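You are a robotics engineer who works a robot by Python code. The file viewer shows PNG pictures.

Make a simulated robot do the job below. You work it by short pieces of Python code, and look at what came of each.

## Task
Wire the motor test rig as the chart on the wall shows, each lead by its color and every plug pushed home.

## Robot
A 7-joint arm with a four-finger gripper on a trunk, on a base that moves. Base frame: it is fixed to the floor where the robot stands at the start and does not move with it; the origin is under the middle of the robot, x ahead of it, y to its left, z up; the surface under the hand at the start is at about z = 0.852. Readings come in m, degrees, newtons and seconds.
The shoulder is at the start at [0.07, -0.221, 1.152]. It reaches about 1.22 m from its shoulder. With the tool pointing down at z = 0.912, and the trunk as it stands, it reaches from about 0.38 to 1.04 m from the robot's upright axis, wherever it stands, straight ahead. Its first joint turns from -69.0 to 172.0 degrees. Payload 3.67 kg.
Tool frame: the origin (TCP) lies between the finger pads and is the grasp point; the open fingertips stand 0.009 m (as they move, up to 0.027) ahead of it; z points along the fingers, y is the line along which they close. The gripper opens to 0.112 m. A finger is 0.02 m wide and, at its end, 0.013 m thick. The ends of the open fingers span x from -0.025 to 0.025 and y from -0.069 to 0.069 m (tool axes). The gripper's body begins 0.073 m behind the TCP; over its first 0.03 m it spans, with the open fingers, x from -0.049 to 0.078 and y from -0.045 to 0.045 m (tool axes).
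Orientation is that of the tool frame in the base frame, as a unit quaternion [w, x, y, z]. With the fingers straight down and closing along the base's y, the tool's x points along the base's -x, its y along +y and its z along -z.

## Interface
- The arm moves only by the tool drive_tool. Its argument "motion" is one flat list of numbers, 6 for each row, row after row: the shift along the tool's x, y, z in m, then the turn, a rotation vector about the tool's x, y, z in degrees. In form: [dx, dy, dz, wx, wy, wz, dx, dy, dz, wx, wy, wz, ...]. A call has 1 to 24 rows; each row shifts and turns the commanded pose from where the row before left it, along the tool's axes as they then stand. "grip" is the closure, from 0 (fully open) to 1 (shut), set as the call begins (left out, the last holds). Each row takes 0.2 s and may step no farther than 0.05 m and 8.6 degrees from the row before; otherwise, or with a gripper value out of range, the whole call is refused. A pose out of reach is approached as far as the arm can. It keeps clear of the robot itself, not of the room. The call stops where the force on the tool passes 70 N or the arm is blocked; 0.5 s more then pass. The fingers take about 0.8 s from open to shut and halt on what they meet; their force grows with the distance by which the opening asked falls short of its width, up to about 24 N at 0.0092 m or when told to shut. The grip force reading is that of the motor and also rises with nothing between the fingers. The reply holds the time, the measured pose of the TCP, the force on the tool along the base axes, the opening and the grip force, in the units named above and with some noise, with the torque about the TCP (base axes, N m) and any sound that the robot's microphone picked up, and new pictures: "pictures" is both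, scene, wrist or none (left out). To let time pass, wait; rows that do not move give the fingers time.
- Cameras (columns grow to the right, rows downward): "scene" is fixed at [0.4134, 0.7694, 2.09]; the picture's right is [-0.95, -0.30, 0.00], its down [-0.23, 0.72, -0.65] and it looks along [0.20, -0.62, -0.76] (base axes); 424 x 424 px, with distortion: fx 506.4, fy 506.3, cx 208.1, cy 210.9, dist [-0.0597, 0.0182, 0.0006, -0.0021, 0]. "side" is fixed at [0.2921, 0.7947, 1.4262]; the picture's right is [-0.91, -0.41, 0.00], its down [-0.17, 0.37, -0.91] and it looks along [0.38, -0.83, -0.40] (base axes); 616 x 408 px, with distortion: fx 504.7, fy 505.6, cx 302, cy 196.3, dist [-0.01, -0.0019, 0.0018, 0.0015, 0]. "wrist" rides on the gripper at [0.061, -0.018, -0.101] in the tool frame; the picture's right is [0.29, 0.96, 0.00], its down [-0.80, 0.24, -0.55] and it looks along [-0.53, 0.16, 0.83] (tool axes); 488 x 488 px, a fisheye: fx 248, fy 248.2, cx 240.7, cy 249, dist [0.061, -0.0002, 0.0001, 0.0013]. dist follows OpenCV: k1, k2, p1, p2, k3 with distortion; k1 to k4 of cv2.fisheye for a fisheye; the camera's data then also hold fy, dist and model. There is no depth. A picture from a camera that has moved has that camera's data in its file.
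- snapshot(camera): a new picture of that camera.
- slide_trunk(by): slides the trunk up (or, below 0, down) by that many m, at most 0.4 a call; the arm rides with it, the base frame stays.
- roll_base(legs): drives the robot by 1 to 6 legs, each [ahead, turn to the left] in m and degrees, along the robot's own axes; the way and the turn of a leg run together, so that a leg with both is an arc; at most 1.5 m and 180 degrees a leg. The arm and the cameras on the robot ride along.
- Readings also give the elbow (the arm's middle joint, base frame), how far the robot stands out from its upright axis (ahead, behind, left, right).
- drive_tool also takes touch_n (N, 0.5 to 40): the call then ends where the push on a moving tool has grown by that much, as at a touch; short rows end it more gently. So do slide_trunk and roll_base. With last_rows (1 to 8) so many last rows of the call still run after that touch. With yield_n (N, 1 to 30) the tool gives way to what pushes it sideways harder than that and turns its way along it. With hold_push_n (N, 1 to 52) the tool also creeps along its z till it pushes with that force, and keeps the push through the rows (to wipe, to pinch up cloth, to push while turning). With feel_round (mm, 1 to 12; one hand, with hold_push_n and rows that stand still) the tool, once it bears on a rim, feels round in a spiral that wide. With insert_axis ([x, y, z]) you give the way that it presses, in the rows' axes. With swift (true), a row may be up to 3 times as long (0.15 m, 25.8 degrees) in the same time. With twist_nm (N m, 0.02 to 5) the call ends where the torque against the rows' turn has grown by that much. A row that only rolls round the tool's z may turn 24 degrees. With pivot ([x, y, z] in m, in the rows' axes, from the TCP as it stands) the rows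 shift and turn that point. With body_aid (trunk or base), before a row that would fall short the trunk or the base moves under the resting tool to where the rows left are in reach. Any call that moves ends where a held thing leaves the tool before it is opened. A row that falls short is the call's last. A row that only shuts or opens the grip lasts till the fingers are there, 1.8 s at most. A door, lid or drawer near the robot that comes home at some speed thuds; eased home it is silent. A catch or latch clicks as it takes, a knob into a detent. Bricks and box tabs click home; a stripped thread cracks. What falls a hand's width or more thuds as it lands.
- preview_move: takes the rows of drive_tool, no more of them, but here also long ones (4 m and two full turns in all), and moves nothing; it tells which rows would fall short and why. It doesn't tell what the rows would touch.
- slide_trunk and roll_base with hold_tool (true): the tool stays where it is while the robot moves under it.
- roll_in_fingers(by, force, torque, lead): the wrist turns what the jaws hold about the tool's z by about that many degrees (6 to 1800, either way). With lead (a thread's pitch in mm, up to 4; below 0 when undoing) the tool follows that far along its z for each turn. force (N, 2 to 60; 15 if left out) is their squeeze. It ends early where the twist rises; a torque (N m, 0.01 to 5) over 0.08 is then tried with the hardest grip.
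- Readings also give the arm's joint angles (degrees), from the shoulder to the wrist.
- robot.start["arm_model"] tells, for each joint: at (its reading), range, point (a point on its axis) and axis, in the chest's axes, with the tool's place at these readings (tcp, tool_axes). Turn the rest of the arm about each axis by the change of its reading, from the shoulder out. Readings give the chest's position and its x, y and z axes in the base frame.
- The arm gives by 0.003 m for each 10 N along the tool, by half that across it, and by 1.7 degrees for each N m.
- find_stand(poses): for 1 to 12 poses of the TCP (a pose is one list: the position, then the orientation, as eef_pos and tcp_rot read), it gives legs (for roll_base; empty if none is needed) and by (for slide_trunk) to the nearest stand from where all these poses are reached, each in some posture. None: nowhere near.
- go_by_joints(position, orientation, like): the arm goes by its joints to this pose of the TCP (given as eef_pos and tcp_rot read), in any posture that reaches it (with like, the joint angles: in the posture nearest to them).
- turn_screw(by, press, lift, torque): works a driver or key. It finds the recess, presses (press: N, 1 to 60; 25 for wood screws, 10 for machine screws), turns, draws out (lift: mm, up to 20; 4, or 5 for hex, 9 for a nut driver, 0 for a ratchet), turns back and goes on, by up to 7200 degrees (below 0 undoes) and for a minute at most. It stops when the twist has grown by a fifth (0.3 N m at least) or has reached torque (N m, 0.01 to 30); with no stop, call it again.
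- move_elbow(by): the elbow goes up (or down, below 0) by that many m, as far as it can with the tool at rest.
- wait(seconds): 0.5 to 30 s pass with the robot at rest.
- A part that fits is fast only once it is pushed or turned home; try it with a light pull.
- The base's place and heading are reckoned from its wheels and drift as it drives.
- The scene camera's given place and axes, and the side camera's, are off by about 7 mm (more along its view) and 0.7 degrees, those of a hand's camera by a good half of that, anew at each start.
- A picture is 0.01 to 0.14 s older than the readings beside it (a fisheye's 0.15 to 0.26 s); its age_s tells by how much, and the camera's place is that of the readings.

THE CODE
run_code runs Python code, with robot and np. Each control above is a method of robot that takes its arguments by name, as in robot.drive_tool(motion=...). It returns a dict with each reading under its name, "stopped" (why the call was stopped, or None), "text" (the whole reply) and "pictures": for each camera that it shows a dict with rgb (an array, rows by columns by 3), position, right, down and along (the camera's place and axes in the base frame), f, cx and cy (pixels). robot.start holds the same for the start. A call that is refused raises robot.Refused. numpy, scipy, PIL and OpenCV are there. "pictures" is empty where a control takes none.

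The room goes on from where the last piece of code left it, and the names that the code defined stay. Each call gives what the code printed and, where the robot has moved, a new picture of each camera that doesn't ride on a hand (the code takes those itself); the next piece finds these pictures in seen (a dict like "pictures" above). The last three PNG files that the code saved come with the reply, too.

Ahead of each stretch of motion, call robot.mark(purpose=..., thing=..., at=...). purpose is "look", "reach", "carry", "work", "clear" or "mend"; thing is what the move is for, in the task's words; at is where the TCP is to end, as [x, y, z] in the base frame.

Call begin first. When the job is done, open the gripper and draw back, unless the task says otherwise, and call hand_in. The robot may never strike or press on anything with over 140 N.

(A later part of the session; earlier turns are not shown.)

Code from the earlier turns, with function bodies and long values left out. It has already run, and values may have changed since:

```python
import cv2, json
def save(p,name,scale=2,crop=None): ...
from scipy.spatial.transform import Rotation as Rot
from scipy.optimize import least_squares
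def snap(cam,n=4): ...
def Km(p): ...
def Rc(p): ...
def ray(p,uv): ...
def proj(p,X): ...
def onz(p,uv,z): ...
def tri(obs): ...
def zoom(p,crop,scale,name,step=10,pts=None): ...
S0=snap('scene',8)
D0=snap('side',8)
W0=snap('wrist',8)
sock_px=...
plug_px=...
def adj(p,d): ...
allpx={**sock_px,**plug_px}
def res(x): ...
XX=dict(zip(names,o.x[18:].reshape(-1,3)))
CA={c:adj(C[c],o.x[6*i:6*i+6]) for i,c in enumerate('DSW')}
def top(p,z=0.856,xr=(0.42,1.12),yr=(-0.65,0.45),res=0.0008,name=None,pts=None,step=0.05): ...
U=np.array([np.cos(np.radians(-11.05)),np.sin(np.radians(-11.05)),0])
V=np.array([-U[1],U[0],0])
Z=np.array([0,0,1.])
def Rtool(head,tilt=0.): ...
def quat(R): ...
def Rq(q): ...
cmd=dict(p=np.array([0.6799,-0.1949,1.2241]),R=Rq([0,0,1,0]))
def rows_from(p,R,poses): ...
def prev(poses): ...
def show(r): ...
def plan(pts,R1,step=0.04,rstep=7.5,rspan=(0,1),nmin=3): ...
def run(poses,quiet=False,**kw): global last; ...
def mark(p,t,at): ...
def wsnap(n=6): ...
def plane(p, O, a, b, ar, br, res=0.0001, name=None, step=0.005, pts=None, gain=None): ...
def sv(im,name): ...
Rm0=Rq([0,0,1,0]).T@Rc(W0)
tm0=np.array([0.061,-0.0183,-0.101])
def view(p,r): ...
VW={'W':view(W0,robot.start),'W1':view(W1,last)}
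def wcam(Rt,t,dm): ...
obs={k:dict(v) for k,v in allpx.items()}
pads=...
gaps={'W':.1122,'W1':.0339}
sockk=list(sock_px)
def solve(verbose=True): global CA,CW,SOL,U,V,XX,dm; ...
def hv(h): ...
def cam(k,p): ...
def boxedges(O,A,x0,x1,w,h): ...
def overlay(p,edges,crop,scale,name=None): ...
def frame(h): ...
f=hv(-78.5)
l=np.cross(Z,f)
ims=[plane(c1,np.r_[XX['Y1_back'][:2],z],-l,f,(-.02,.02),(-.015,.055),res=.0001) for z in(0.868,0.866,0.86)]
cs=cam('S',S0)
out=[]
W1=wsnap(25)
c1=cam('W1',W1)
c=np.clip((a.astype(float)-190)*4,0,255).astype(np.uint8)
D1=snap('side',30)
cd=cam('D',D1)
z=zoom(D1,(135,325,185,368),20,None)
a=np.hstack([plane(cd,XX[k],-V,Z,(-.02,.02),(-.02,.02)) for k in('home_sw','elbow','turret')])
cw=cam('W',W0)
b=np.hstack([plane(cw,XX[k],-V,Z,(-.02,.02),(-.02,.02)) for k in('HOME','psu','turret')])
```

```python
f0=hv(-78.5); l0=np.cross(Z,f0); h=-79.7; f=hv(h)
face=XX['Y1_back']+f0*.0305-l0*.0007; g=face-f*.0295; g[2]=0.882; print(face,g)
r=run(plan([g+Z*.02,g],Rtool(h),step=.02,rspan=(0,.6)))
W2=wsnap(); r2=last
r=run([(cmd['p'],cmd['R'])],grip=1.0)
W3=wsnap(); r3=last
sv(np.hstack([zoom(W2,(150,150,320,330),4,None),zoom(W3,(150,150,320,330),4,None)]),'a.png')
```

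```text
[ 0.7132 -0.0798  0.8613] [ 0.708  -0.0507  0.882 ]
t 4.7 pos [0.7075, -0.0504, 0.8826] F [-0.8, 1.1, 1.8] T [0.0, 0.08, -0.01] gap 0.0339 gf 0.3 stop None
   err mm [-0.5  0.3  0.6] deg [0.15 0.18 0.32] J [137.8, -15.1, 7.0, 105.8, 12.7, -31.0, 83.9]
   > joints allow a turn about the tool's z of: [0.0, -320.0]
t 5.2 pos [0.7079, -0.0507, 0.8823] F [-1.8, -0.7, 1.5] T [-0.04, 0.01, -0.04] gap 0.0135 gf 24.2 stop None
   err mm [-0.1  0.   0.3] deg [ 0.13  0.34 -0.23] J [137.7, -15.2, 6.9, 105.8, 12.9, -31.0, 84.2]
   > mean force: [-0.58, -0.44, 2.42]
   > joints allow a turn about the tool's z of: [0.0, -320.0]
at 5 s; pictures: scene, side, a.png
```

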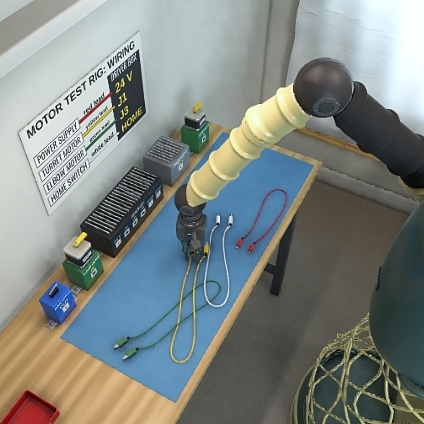

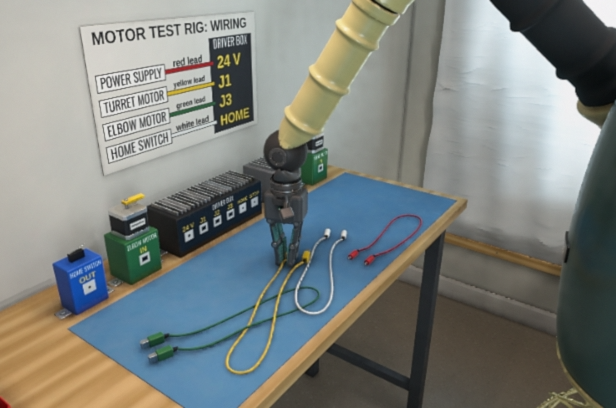

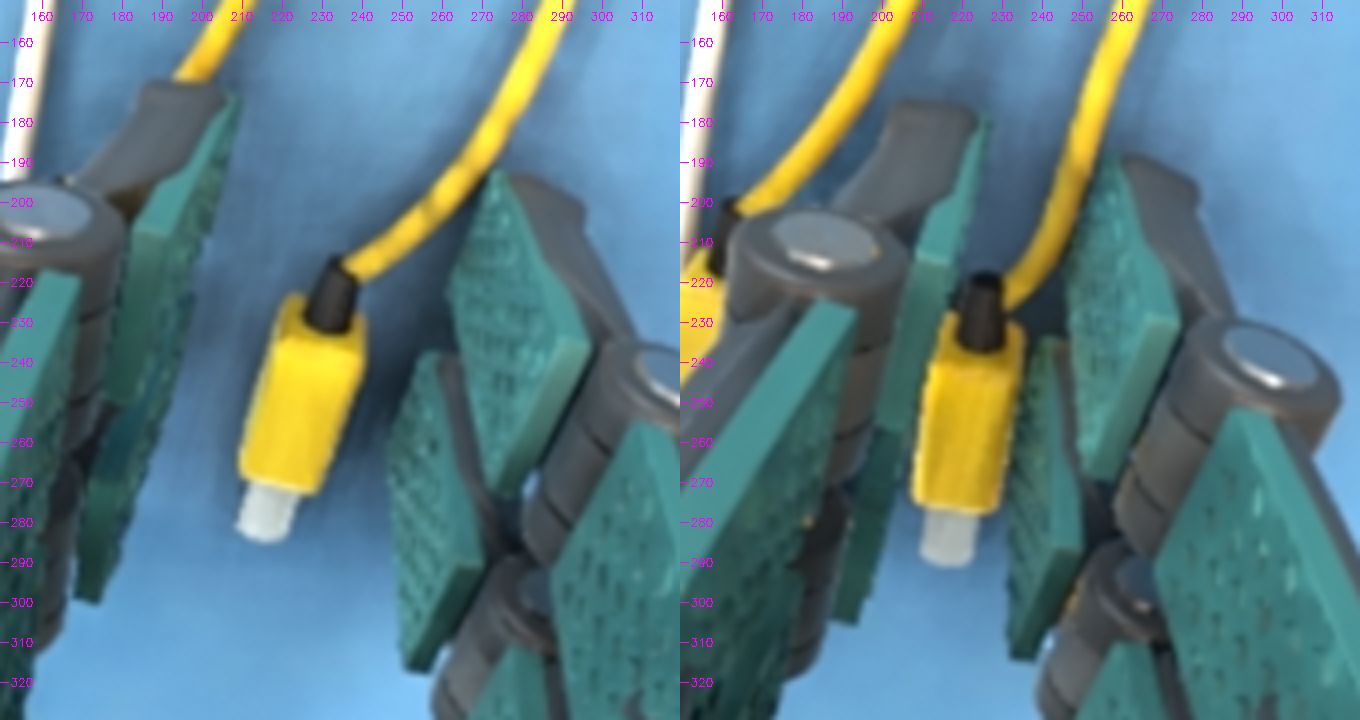

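```python
W3=wsnap(); print(W3['age_s'])
ct=wcam(np.eye(3),np.zeros(3),dm)
def tcam(p): q=wcam(np.eye(3),np.zeros(3),dm); q['rgb']=p['rgb']; return q
ex,ey,ez=np.eye(3)
def tview(p,z,name=None,ar=(-.02,.02),br=(-.02,.055)): return plane(tcam(p),np.array([0,0,z]),-ey,-ex,ar,br,name=name)
sv(np.hstack([tview(W2,.0135),tview(W3,.0135),zoom(W3,(170,170,290,320),5,None)]),'a.png')
```

```text
0.191
at 5 s; pictures: a.png
```

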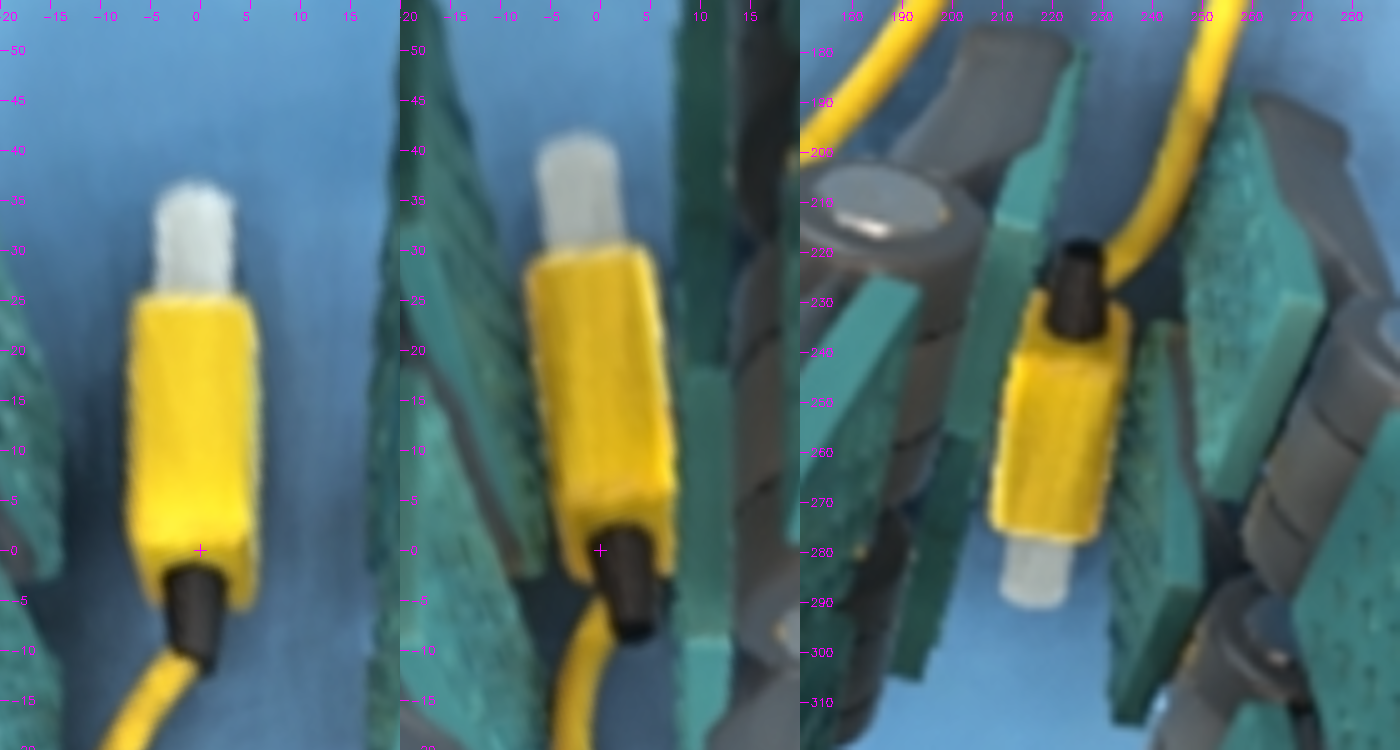

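```python
last=robot.wait(seconds=0.5); show(last)
W3=wsnap(); VW3=view(W3,last); print(VW3['pa'],VW3['pb'])
sv(np.hstack([tview(W3,.0135),zoom(W3,(130,150,330,337),4,None)[:748].repeat(1,0)[np.r_[0:748,747,747]]]),'a.png')
```

```text
t 5.7 pos [0.7078, -0.0508, 0.8823] F [-0.8, 0.2, 1.2] T [0.04, 0.01, -0.01] gap 0.0135 gf 23.6 stop None
   err mm [-0.2 -0.1  0.3] deg [ 0.13  0.34 -0.23] J [137.7, -15.2, 6.9, 105.8, 12.9, -31.0, 84.2]
   > mean force: [-0.9, -0.34, 1.13]
[ 0.7076 -0.0513  0.8817] [ 0.7078 -0.0508  0.8823]
at 6 s; pictures: scene, side, a.png
```

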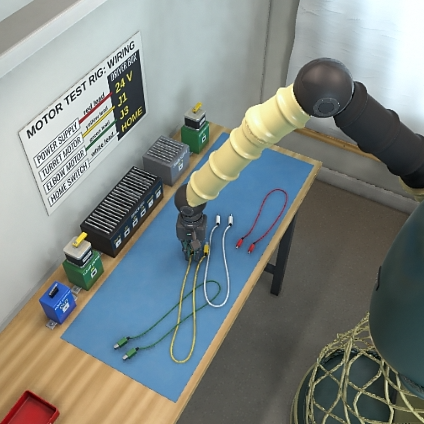

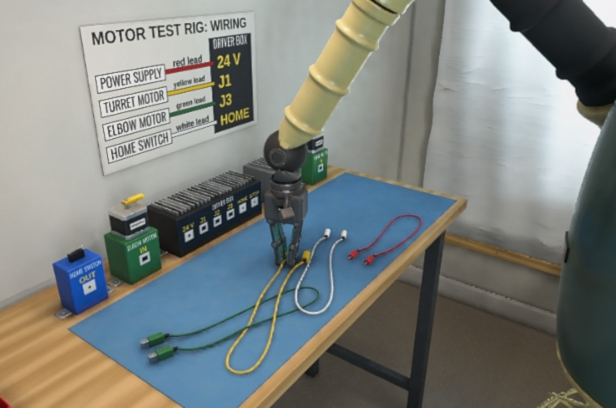

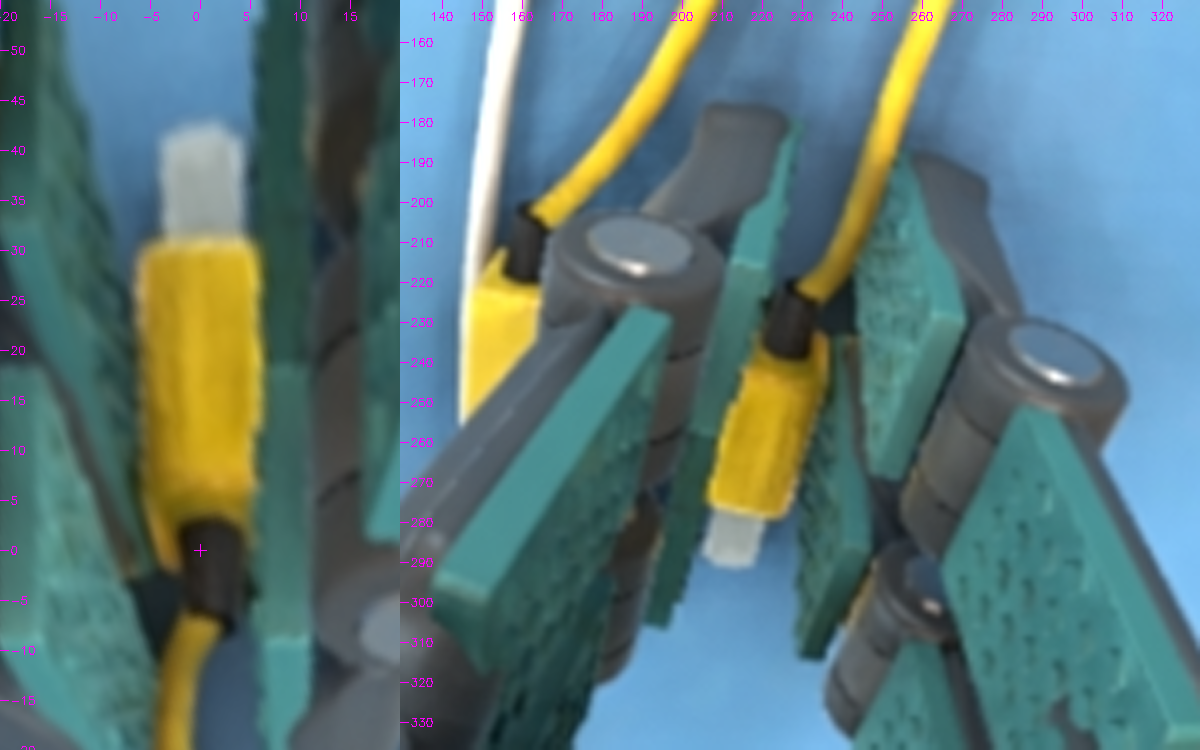

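```python
HU=np.degrees(np.arctan2(U[1],U[0]))
def still(n=2): return [(cmd['p'].copy(),cmd['R'].copy())]*n
def hold(ps,n=2): return ps+[ps[-1]]*n
tgt=XX['J1']-U*(.043+.018)+Z*.021
mark('carry','yellow lead into J1',XX['J1']-U*.0305+Z*.021)
p0=cmd['p'].copy()
r=run(hold(plan([p0+[.012,0.002,.03],(p0+tgt)/2*[1,1,0]+[0,0,.928],tgt-U*.025+Z*.003,tgt],Rtool(HU),step=.03,rspan=(.08,.9))))
W4=wsnap(); VW['W4']=view(W4,last); print(VW['W4']['pa'],VW['W4']['pb'])
save(W4,'a.png',2.5)
D2=snap('side',10); zoom(D2,(165,170,275,270),10,'b.png')
```

```text
t 9.6 pos [0.8506, -0.0287, 0.9155] F [-0.3, 0.4, 0.3] T [-0.01, 0.01, 0.01] gap 0.0135 gf 23.5 stop None
   err mm [ 0.2 -0.8  0.2] deg [-0.13 -0.1  -0.08] J [127.4, -4.4, 16.7, 81.9, -14.7, -47.0, 35.0]
   > mean force: [-0.37, 0.19, -0.32]
   > joints allow a turn about the tool's z of: [90.0, -230.0]
[ 0.8508 -0.0299  0.9141] [ 0.8506 -0.0287  0.9155]
at 10 s; pictures: scene, side, a.png, b.png
```

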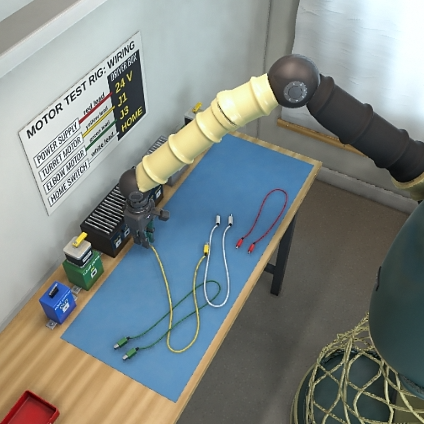

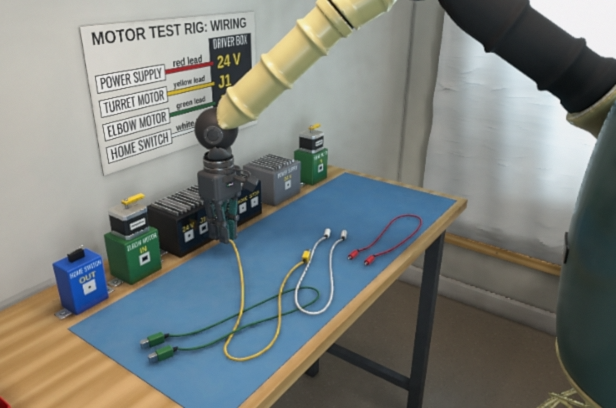

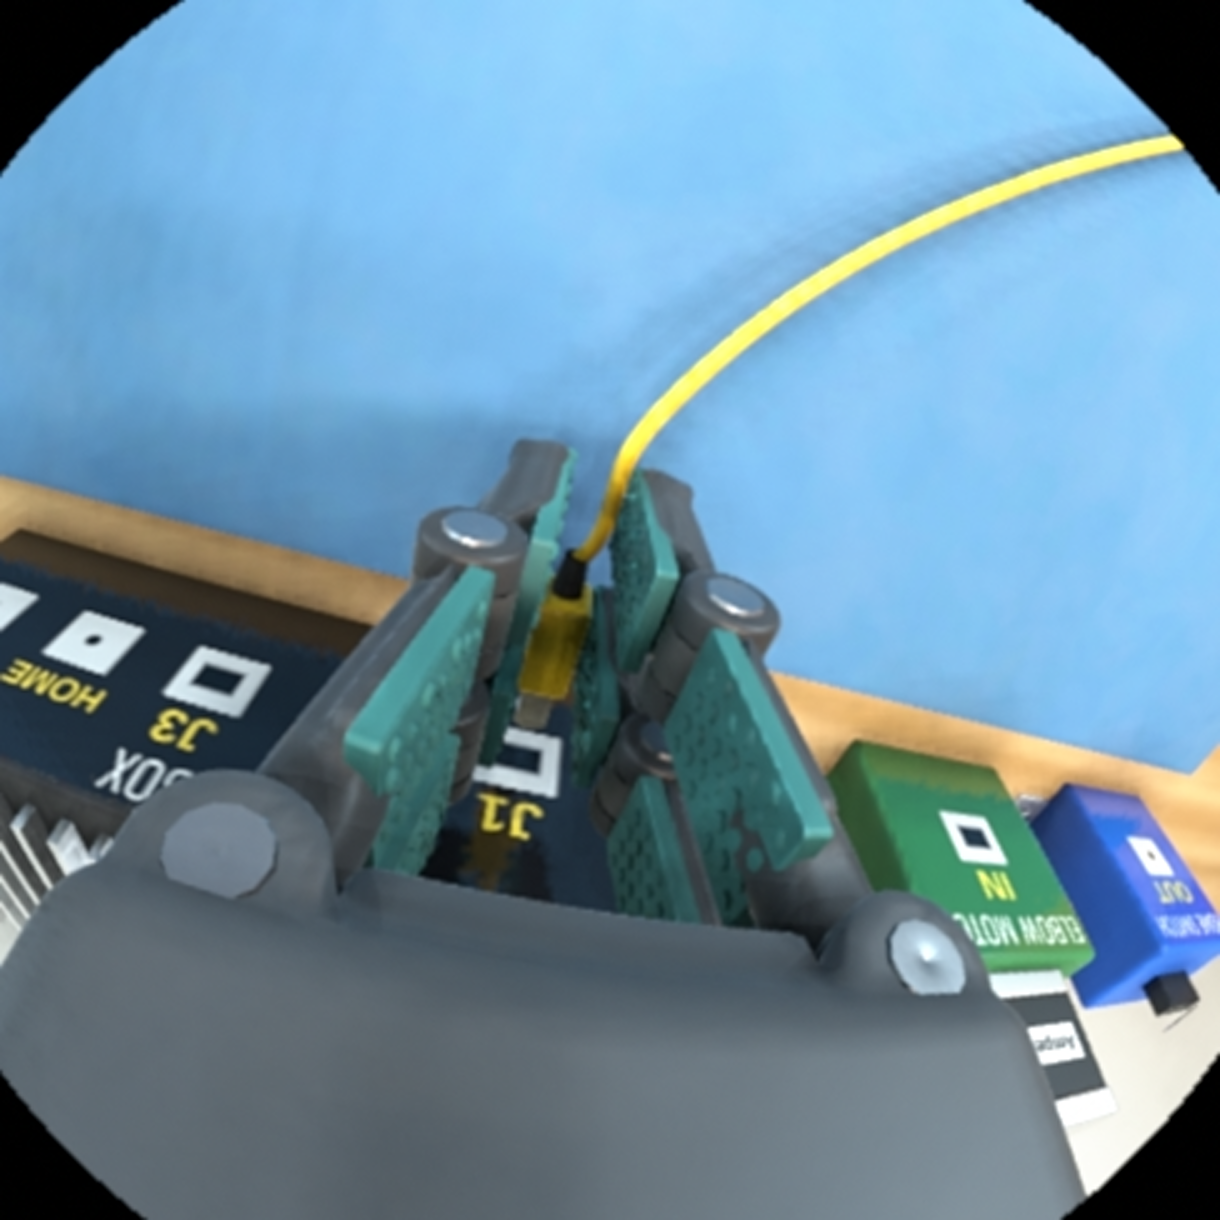

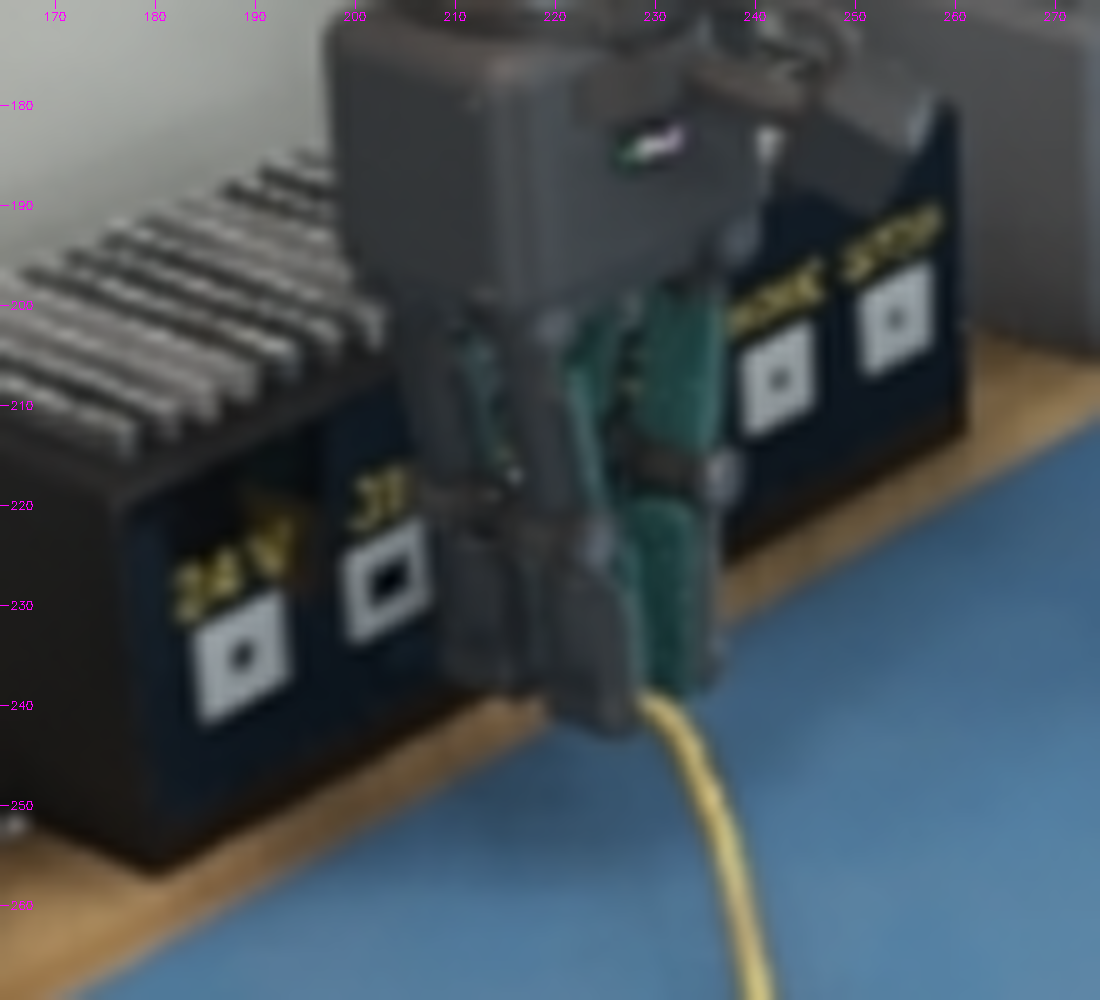

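```python
def view(p,r):
    Ra=Rc(p)@Rm0.T; Rb=Rq(r['tcp_rot']); Rt=Rot.from_matrix([Ra,Rb]).mean().as_matrix(); pa=p['position']-Ra@tm0; pb=np.array(r['eef_pos'])
    return dict(p=p,R=Rt,pa=pa,pb=pb,t=.2*pa+.8*pb,dR=np.degrees(Rot.from_matrix(Ra@Rb.T).as_rotvec()))
def vcam(v): q=wcam(v['R'],v['t'],dm); q['rgb']=v['p']['rgb']; return q
VW['W4']=view(W4,last); print(VW['W4']['dR'])
c4=vcam(VW['W4'])
sv(np.vstack([np.hstack([plane(c4,XX[k],-V,Z,(-.02,.02),(-.02,.02)) for k in ks]) for ks in(('J1','J3','HOME'),('elbow','home_sw','ESTOP'))]),'a.png')
sv(np.hstack([tview(W3,.0135),tview(W4,.0135)]),'b.png')
```

```text
[ 0.1528 -0.0689  0.0644]
at 10 s; pictures: a.png, b.png
```

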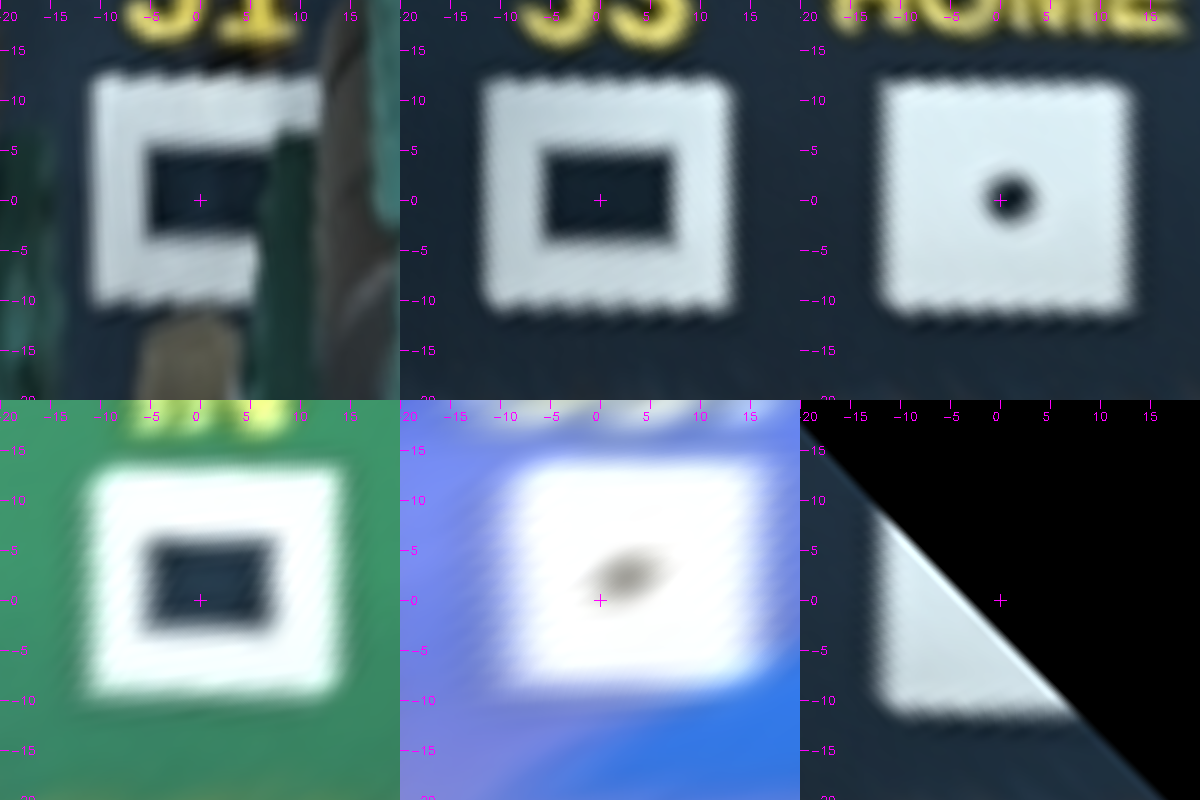

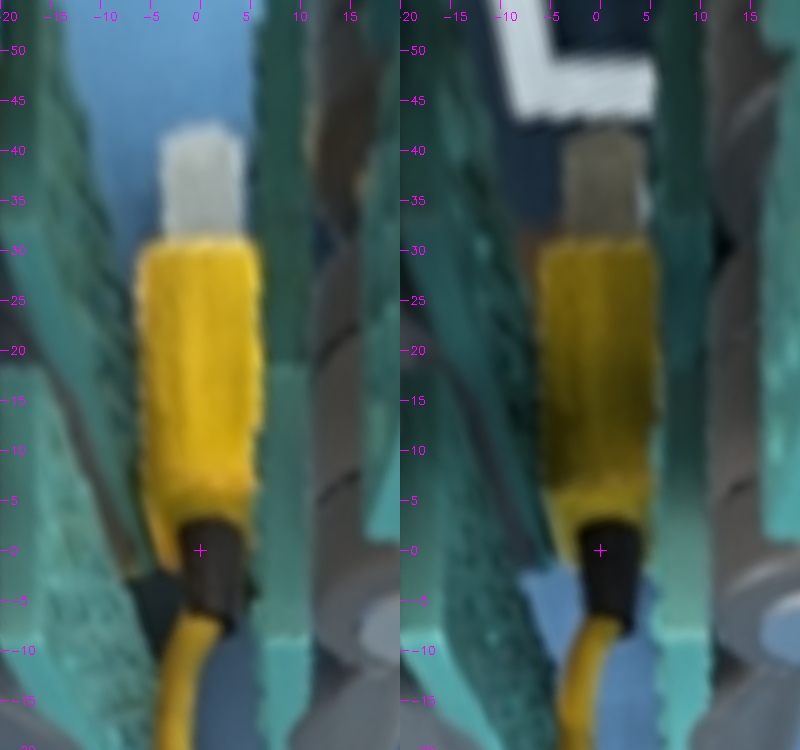

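```python
def addsock(vk,offs):
    c=vcam(VW[vk])
    for k,(a,b) in offs.items(): obs[k][vk]=tuple(proj(c,XX[k]-V*a/1000+Z*b/1000)[0])
addsock('W4',{'J1':(1.2,.8),'J3':(.9,.4),'HOME':(.9,.2),'elbow':(1.2,1.7),'home_sw':(2.5,2.3)})
VW['W3']=VW3; VW['W']['t']=VW['W']['pb']; VW['W1']['t']=VW['W1']['pb']; VW['W3']['t']=VW3['pb']
import inspect
SIG={'W1':np.array([.001,.001,.003])}
def solve(verbose=True):
    global XX,CA,dm,U,V,SOL,HU
    names=list(obs); vk=list(VW); gk=list(gaps); nv=len(vk)
    X0=np.array([XX.get(k,np.array([.66,.05,.856])) for k in names])
    def unpack(x):
        i=18; dv=x[i:i+6*nv].reshape(-1,6); i+=6*nv; g=x[i:i+3+2*len(gk)]; i+=len(g); s=x[i:i+3]; i+=3
        cs={'D':adj(D0,x[:6]),'S':adj(S0,x[6:12])}
        for j,k in enumerate(vk): cs[k]=wcam(Rot.from_rotvec(dv[j,3:]).as_matrix()@VW[k]['R'],VW[k]['t']+dv[j,:3],x[12:18])
        return cs,dv,g,s,x[i:].reshape(-1,3)
    def res(x,rep=False):
        cs,dv,g,s,X=unpack(x); r=[]; Uu=np.array([np.cos(s[0]),np.sin(s[0]),0])
        for c in cs:
            ii=[i for i,k in enumerate(names) if c in obs[k]]
            if not ii: continue
            e=proj(cs[c],X[ii])-np.array([obs[names[i]][c] for i in ii]); w=np.array([1.2 if 'tip' in names[i] else(.25 if names[i] in sockk else .6) for i in ii])
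            r+=list((e/w[:,None]).ravel())
            if rep and c not in 'DSW': print(c,{names[i]:e[j].round(1).tolist() for j,i in enumerate(ii)})
        for k,Xk in zip(names,X):
            if k in plug_px: r.append((Xk[2]-0.860)/0.004)
            if k in sockk: r+=[(Xk@Uu-s[1])/.0002,(Xk[2]-s[2])/.0001]
        ct=wcam(np.eye(3),np.zeros(3),x[12:18])
        Pp=[[xx+np.sign(xx)*(g[0] if abs(xx)>.01 else -g[0]),sd*(gaps[v]/2+g[3+2*gk.index(v)+1]+(0 if tip else g[2])),g[3+2*gk.index(v)]-(0 if tip else g[1])] for v,sd,xx,tip,u in pads]
        E=proj(ct,Pp)-np.array([p[4] for p in pads]); r+=list(E.ravel()/.7)
        r+=[g[0]/.0007,g[2]/.001,(g[3]-.009)/.001]+list(g[4::2]/.0007)
        for i,sc in enumerate((1,1,.8)): r+=list(x[6*i:6*i+3]/(np.array([.005,.005,.007])*sc))+list(x[6*i+3:6*i+6]/(np.radians(.45)*sc))
        for j,k in enumerate(vk): r+=list(dv[j,:3]/SIG.get(k,.0003))+list(dv[j,3:]/np.radians(.08))
        return np.array(r)
    x0=np.r_[np.zeros(12),dm,np.zeros(6*nv),[0,.044,0],np.ravel([[.009 if k=='W' else .026,0] for k in gk]),[np.radians(HU),.9,.894],X0.ravel()]
    o=least_squares(res,x0,x_scale=0.001,loss='soft_l1',f_scale=2); cs,dv,g,s,X=unpack(o.x)
    XX=dict(zip(names,X)); CA=cs; dm=o.x[12:18]; U=np.array([np.cos(s[0]),np.sin(s[0]),0]); V=np.array([-U[1],U[0],0]); SOL=o; HU=np.degrees(s[0])
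    if verbose: res(o.x,True)
    print('cost',o.cost,len(o.fun),'dm',dm); print('dv',dict(zip(vk,(dv[:,:3]*1000).round(1).tolist()))); print('g',g); print('plane',HU,s[1:])
    for k in names:
        if verbose or k in sockk: print(k,XX[k],round(XX[k]@V,4))
obs['Y2_back']['W3']=(161.5,210.5)
solve()
zoom(W3,(130,185,260,300),9,'a.png')
```

```text
W1 {'24V': [0.1, 0.3], 'J1': [-0.1, -0.0], 'J2': [-0.1, -0.2], 'R1_back': [-0.1, -0.2], 'R1_tip': [-0.3, -0.1], 'R2_back': [-0.0, -0.1], 'R2_tip': [-0.2, 0.0], 'W2_back': [-0.2, 0.4], 'Y1_back': [-0.2, -0.2], 'Y1_tip': [0.2, -0.0], 'Y2_back': [-0.1, 0.3], 'xGW': [0.4, -0.1], 'xGY': [0.4, 0.2]}
W4 {'home_sw': [0.0, -0.1], 'elbow': [-0.1, -0.1], 'J1': [0.0, 0.0], 'J3': [-0.0, 0.1], 'HOME': [-0.0, 0.1]}
W3 {'Y2_back': [-0.2, -0.2]}
cost 40.78173707683949 323 dm [ 0.0043  0.0066  0.0022 -0.0025 -0.0093 -0.0002]
dv {'W': [-0.0, 0.1, 0.0], 'W1': [1.4, -1.0, 1.1], 'W4': [0.0, -0.0, -0.0], 'W3': [-0.1, 0.1, -0.0]}
g [-0.0002  0.0444  0.0017  0.009   0.0001  0.0268  0.0004]
plane -11.207961592347155 [0.9008 0.8949]
home_sw [0.9661 0.2414 0.8949] 0.4246
elbow [0.9419 0.1191 0.8949] 0.2999
24V [0.9186 0.002  0.8948] 0.1805
J1 [ 0.9102 -0.041   0.8949] 0.1367
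J2 [ 0.9017 -0.0842  0.8949] 0.0927
J3 [ 0.893  -0.1273  0.8949] 0.0487
HOME [ 0.8845 -0.1705  0.8949] 0.0047
ESTOP [ 0.8759 -0.2138  0.8949] -0.0395
psu [ 0.8488 -0.3507  0.8949] -0.1791
turret [ 0.8178 -0.5073  0.8949] -0.3387
R1_back [ 0.5817 -0.1496  0.8594] -0.0337
R1_tip [ 0.5884 -0.1096  0.8598] 0.0068
R2_back [ 0.5425 -0.1432  0.8591] -0.035
R2_tip [ 0.5493 -0.1031  0.8592] 0.0057
W1_back [ 0.6681 -0.181   0.861 ] -0.0477
W1_tip [ 0.68   -0.2242  0.8583] -0.0878
W2_back [ 0.63   -0.1909  0.8588] -0.0648
W2_tip [ 0.6402 -0.2343  0.8591] -0.1054
Y1_back [ 0.7086 -0.0507  0.8613] 0.088
Y1_tip [ 0.7171 -0.094   0.8611] 0.0472
Y2_back [ 0.6696 -0.0571  0.8616] 0.0741
Y2_tip [ 0.6784 -0.1007  0.8603] 0.0331
G1_back [0.7827 0.2588 0.8602] 0.406
G1_tip [0.805  0.2942 0.8611] 0.445
G2_back [0.7484 0.2796 0.8608] 0.4197
G2_tip [0.771  0.3147 0.8613] 0.4585
xGW [0.6429 0.0306 0.8529] 0.155
xGY [0.667  0.0655 0.8532] 0.1939
at 10 s; pictures: a.png
```

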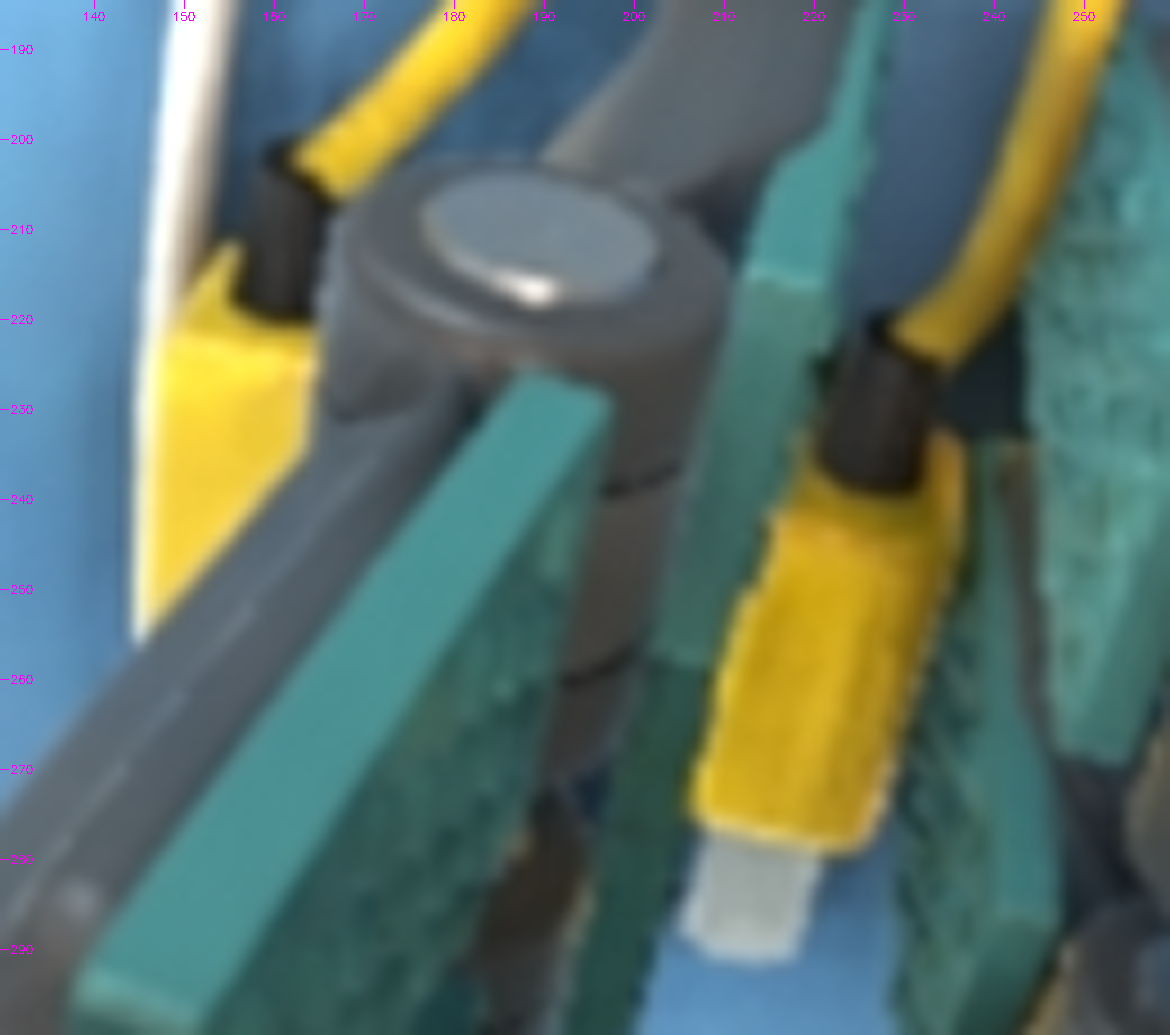

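```python
bias=np.array(last['eef_pos'])-cmd['p']
seat=XX['J1']-U*.0305+Z*.0217+V*.0003-V*(bias@V)*.7
mark('work','yellow plug into J1',seat)
Rs=Rtool(HU)
ps=[(seat-U*d,Rs) for d in [.025,.020,.017,.015]+list(np.arange(.014,-.0005,-.001))]
r=run(ps,touch_n=5)
def depth(r,k,L): return 1000*(np.array(r['eef_pos'])-(XX[k]-U*L))@U
print('short of seat mm',depth(r,'J1',.0305), 'F uvz',np.array(r['ft_force'])@np.stack([U,V,Z],1))
W5=wsnap(); sv(np.hstack([tview(W5,.0135),zoom(W5,(150,190,300,340),5,None)]),'a.png')
```

```text
t 11.6 pos [0.8655, -0.0321, 0.9165] F [-2.0, 0.7, 0.4] T [0.0, 0.03, -0.02] gap 0.0135 gf 23.8 stop stopped in row 8: the force on the tool changed by as much as was asked; the commanded pose now lies on the row's line, as far along as the tool got
   err mm [-14.9   2.1  -0.1] deg [ 0.    0.   -0.04] J [126.2, -4.2, 16.6, 79.1, -14.6, -48.7, 34.2]
   > joints allow a turn about the tool's z of: [100.0, -230.0]
   > stopped in row 8: the force on the tool changed by as much as was asked; the commanded pose now lies on the row's line, as far along as the tool got
short of seat mm -15.068902564502617 F uvz [-2.0979  0.2979  0.4   ]
at 12 s; pictures: scene, side, a.png
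```

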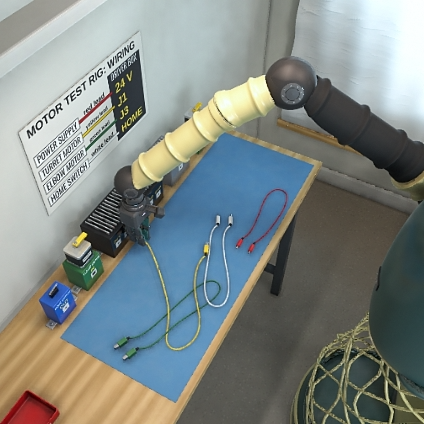

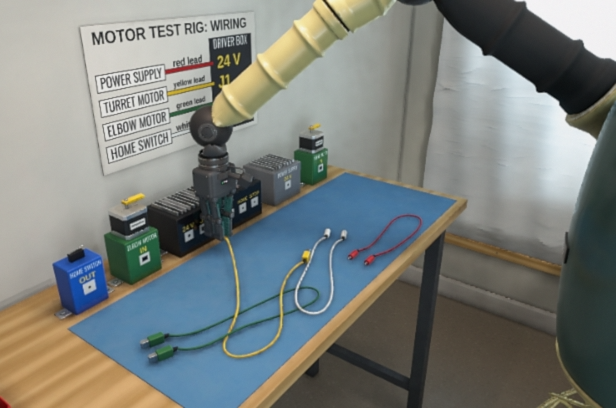

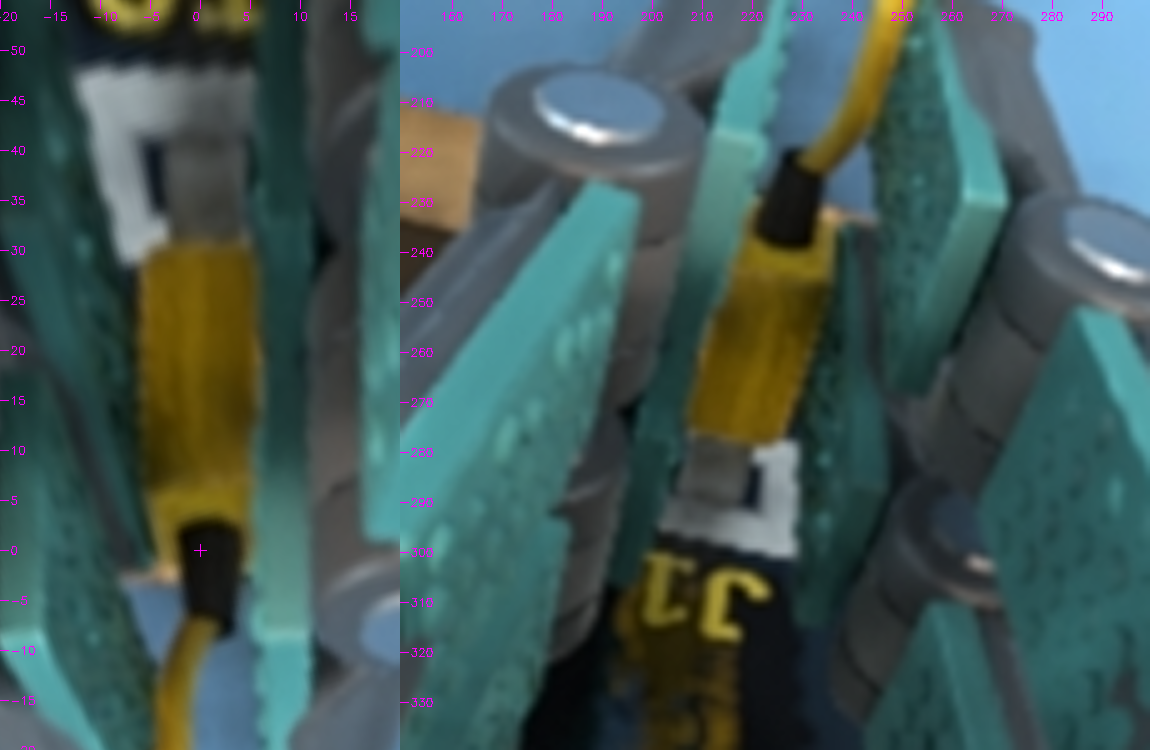

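```python
def sync(r=None):
    r=r or last; cmd['p'],cmd['R']=np.array(r['eef_pos']),Rq(r['tcp_rot'])
last=r=robot.drive_tool(motion=[0.]*12,hold_push_n=9,feel_round=2.5,insert_axis=[-1,0,0]); show(r); sync()
print('short of seat mm',depth(r,'J1',.0305), 'F uvz',np.array(r['ft_force'])@np.stack([U,V,Z],1), (np.array(r['eef_pos'])-seat)@np.stack([U,V,Z],1)*1000)
W5=wsnap(); sv(np.hstack([tview(W5,.0135),zoom(W5,(150,190,300,340),5,None)]),'a.png')
```

```text
t 28.6 pos [0.8663, -0.0311, 0.9145] F [-6.9, -1.4, 4.8] T [-0.09, -0.06, -0.16] gap 0.0135 gf 24.0 stop None
   err mm [ 0.8  1.  -2. ] deg [-0.58 -0.06 -0.57] J [126.2, -5.3, 15.3, 78.9, -13.0, -48.4, 33.9]
   > mean force: [-7.86, 1.15, 1.25]
   > joints allow a turn about the tool's z of: [90.0, -230.0]
   > the tool went since the first touch: [0.0007, 0.0004, -0.0017]
short of seat mm -14.478530698771568 F uvz [-6.4963 -2.7145  4.8   ] [-14.4785   0.3083  -2.0628]
at 29 s; pictures: scene, side, a.png
```

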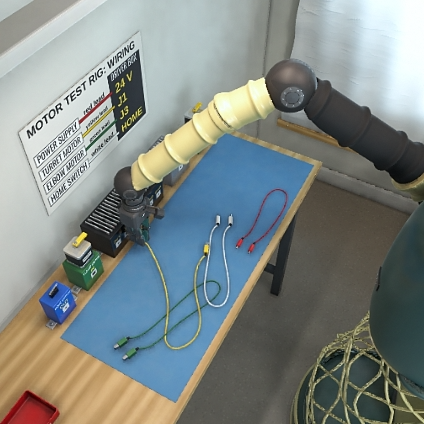

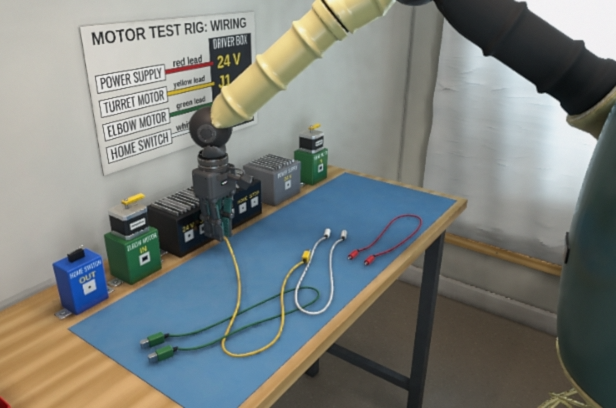

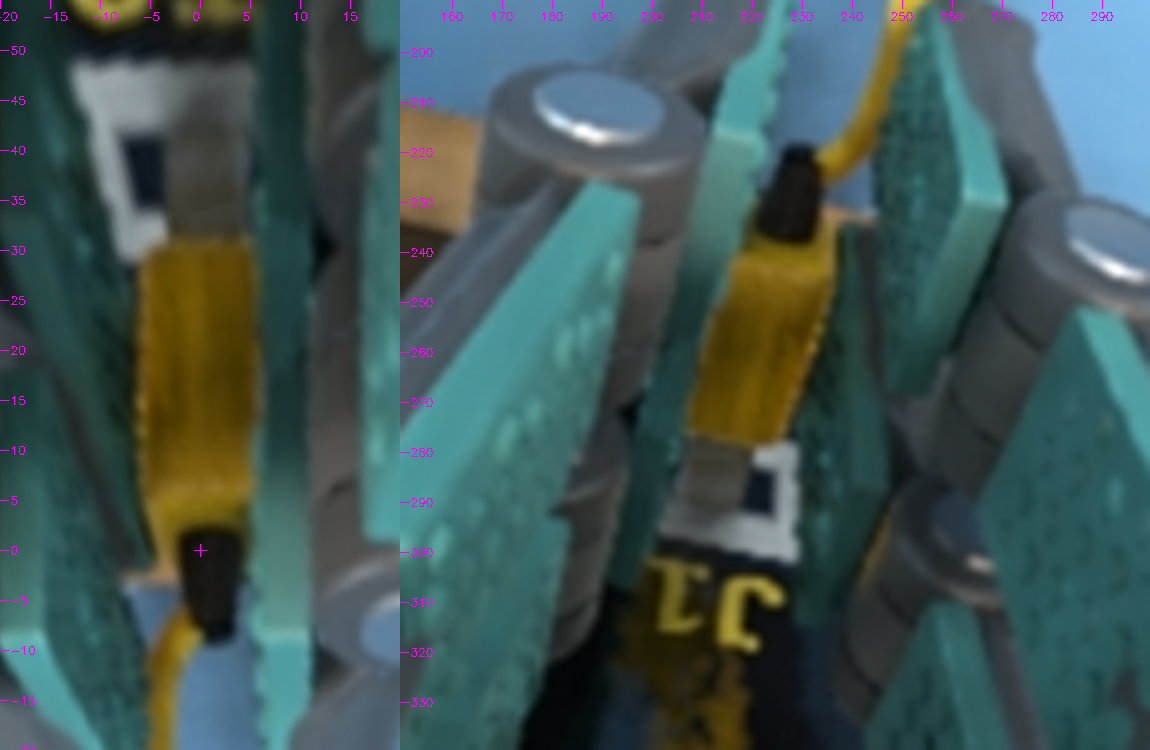

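```python
g=XX['J1']-U*.088; g[2]=0.8826
mark('mend','yellow plug, set down to lay it flat',g)
p0=cmd['p'].copy()
r=run(plan([p0-U*.014,g+Z*.014+U*.004,g],Rs,step=.012))
r=run(still(1),grip=0.70)
r=run(hold(plan([g+Z*.0082],Rs,nmin=2)))
W6=wsnap(); v6=view(W6,last)
sv(np.hstack([tview(W6,last['eef_pos'][2]-.8685,ar=(-.03,.03)),zoom(W6,(150,170,300,320),5,None)]),'a.png')
```

```text
t 30.3 pos [0.8248, -0.0222, 0.8822] F [1.5, 0.2, 3.6] T [-0.06, -0.11, -0.04] gap 0.0135 gf 24.2 stop None
   err mm [ 0.9  1.7 -0.4] deg [ 0.67 -0.18  0.65] J [127.1, -5.7, 15.6, 86.0, -12.9, -41.8, 34.2]
   > joints allow a turn about the tool's z of: [80.0, -240.0]
t 31.3 pos [0.8249, -0.0225, 0.8819] F [0.8, -0.2, 0.5] T [-0.01, -0.01, -0.01] gap 0.0329 gf 0.1 stop None
   err mm [ 1.   1.4 -0.7] deg [0.81 0.04 0.65] J [127.1, -5.6, 15.7, 85.9, -12.8, -42.0, 34.0]
   > mean force: [0.08, 0.12, 0.65]
   > joints allow a turn about the tool's z of: [80.0, -240.0]
t 32.2 pos [0.8249, -0.0244, 0.8882] F [0.3, 0.1, 0.7] T [0.01, -0.04, 0.0] gap 0.0329 gf 0.0 stop None
   err mm [ 1.  -0.5 -2.6] deg [0.81 0.04 0.65] J [127.6, -5.5, 15.8, 86.1, -12.8, -42.3, 33.9]
   > mean force: [0.48, -0.15, 0.21]
   > joints allow a turn about the tool's z of: [80.0, -240.0]
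at 32 s; pictures: scene, side, a.png
```

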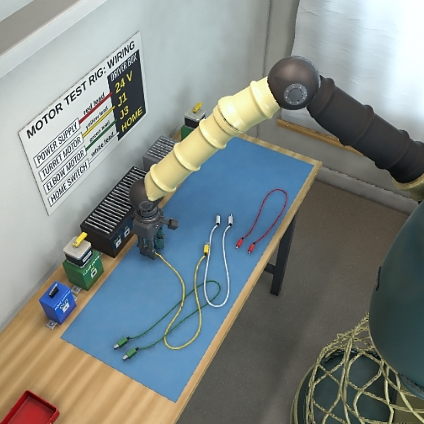

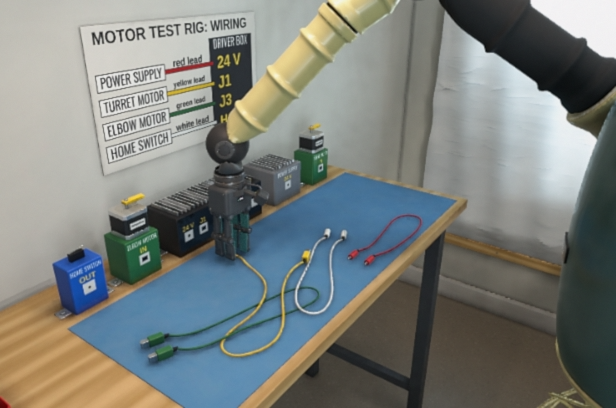

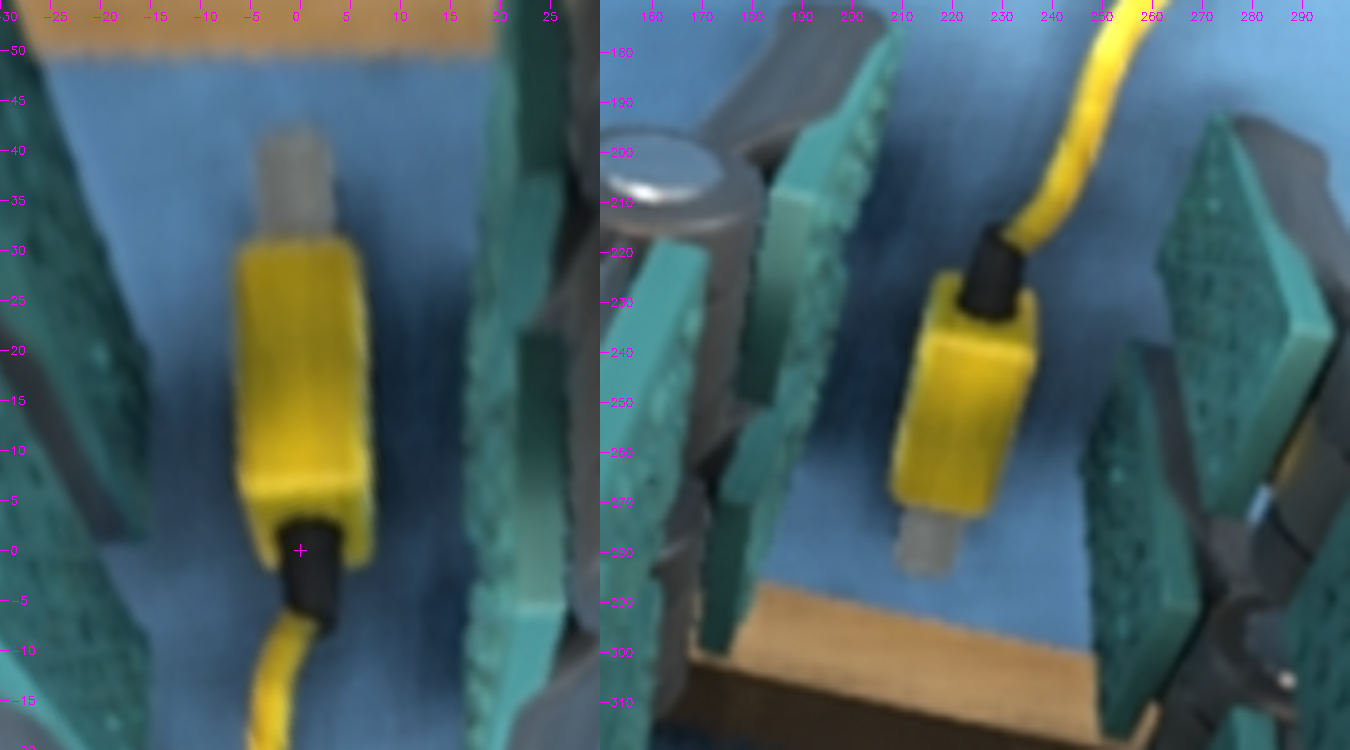

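```python
sync(); p0=cmd['p'].copy(); h0=(p0[2]-.0268-.8525)*1000
def sh(s,h): return (p0+V*s/1000+Z*(h-h0)/1000,cmd['R'])
mark('work','yellow plug, tip it flat',sh(28,18.6)[0])
r=run(hold([sh(4,10.5),sh(8.5,11.3),sh(11.5,11.7),sh(14,14.2),sh(17,16.6)]))
print((np.array(last['eef_pos'])-p0)@np.stack([U,V,Z],1)*1000)
W7=wsnap()
sv(np.hstack([tview(W7,last['eef_pos'][2]-.8685,ar=(-.03,.03)),zoom(W7,(150,170,300,320),5,None)]),'a.png')
```

```text
t 33.7 pos [0.8297, -0.0077, 0.8961] F [-0.5, -0.5, 0.8] T [0.01, 0.04, -0.01] gap 0.0329 gf 0.0 stop None
   err mm [1.5 0.  0.2] deg [-0.11  0.01  0.  ] J [127.7, -6.5, 16.3, 84.8, -12.2, -43.6, 34.5]
   > mean force: [-0.25, 0.16, 0.28]
   > joints allow a turn about the tool's z of: [70.0, -240.0]
[ 1.4625 17.3145  7.9   ]
at 34 s; pictures: scene, side, a.png
```

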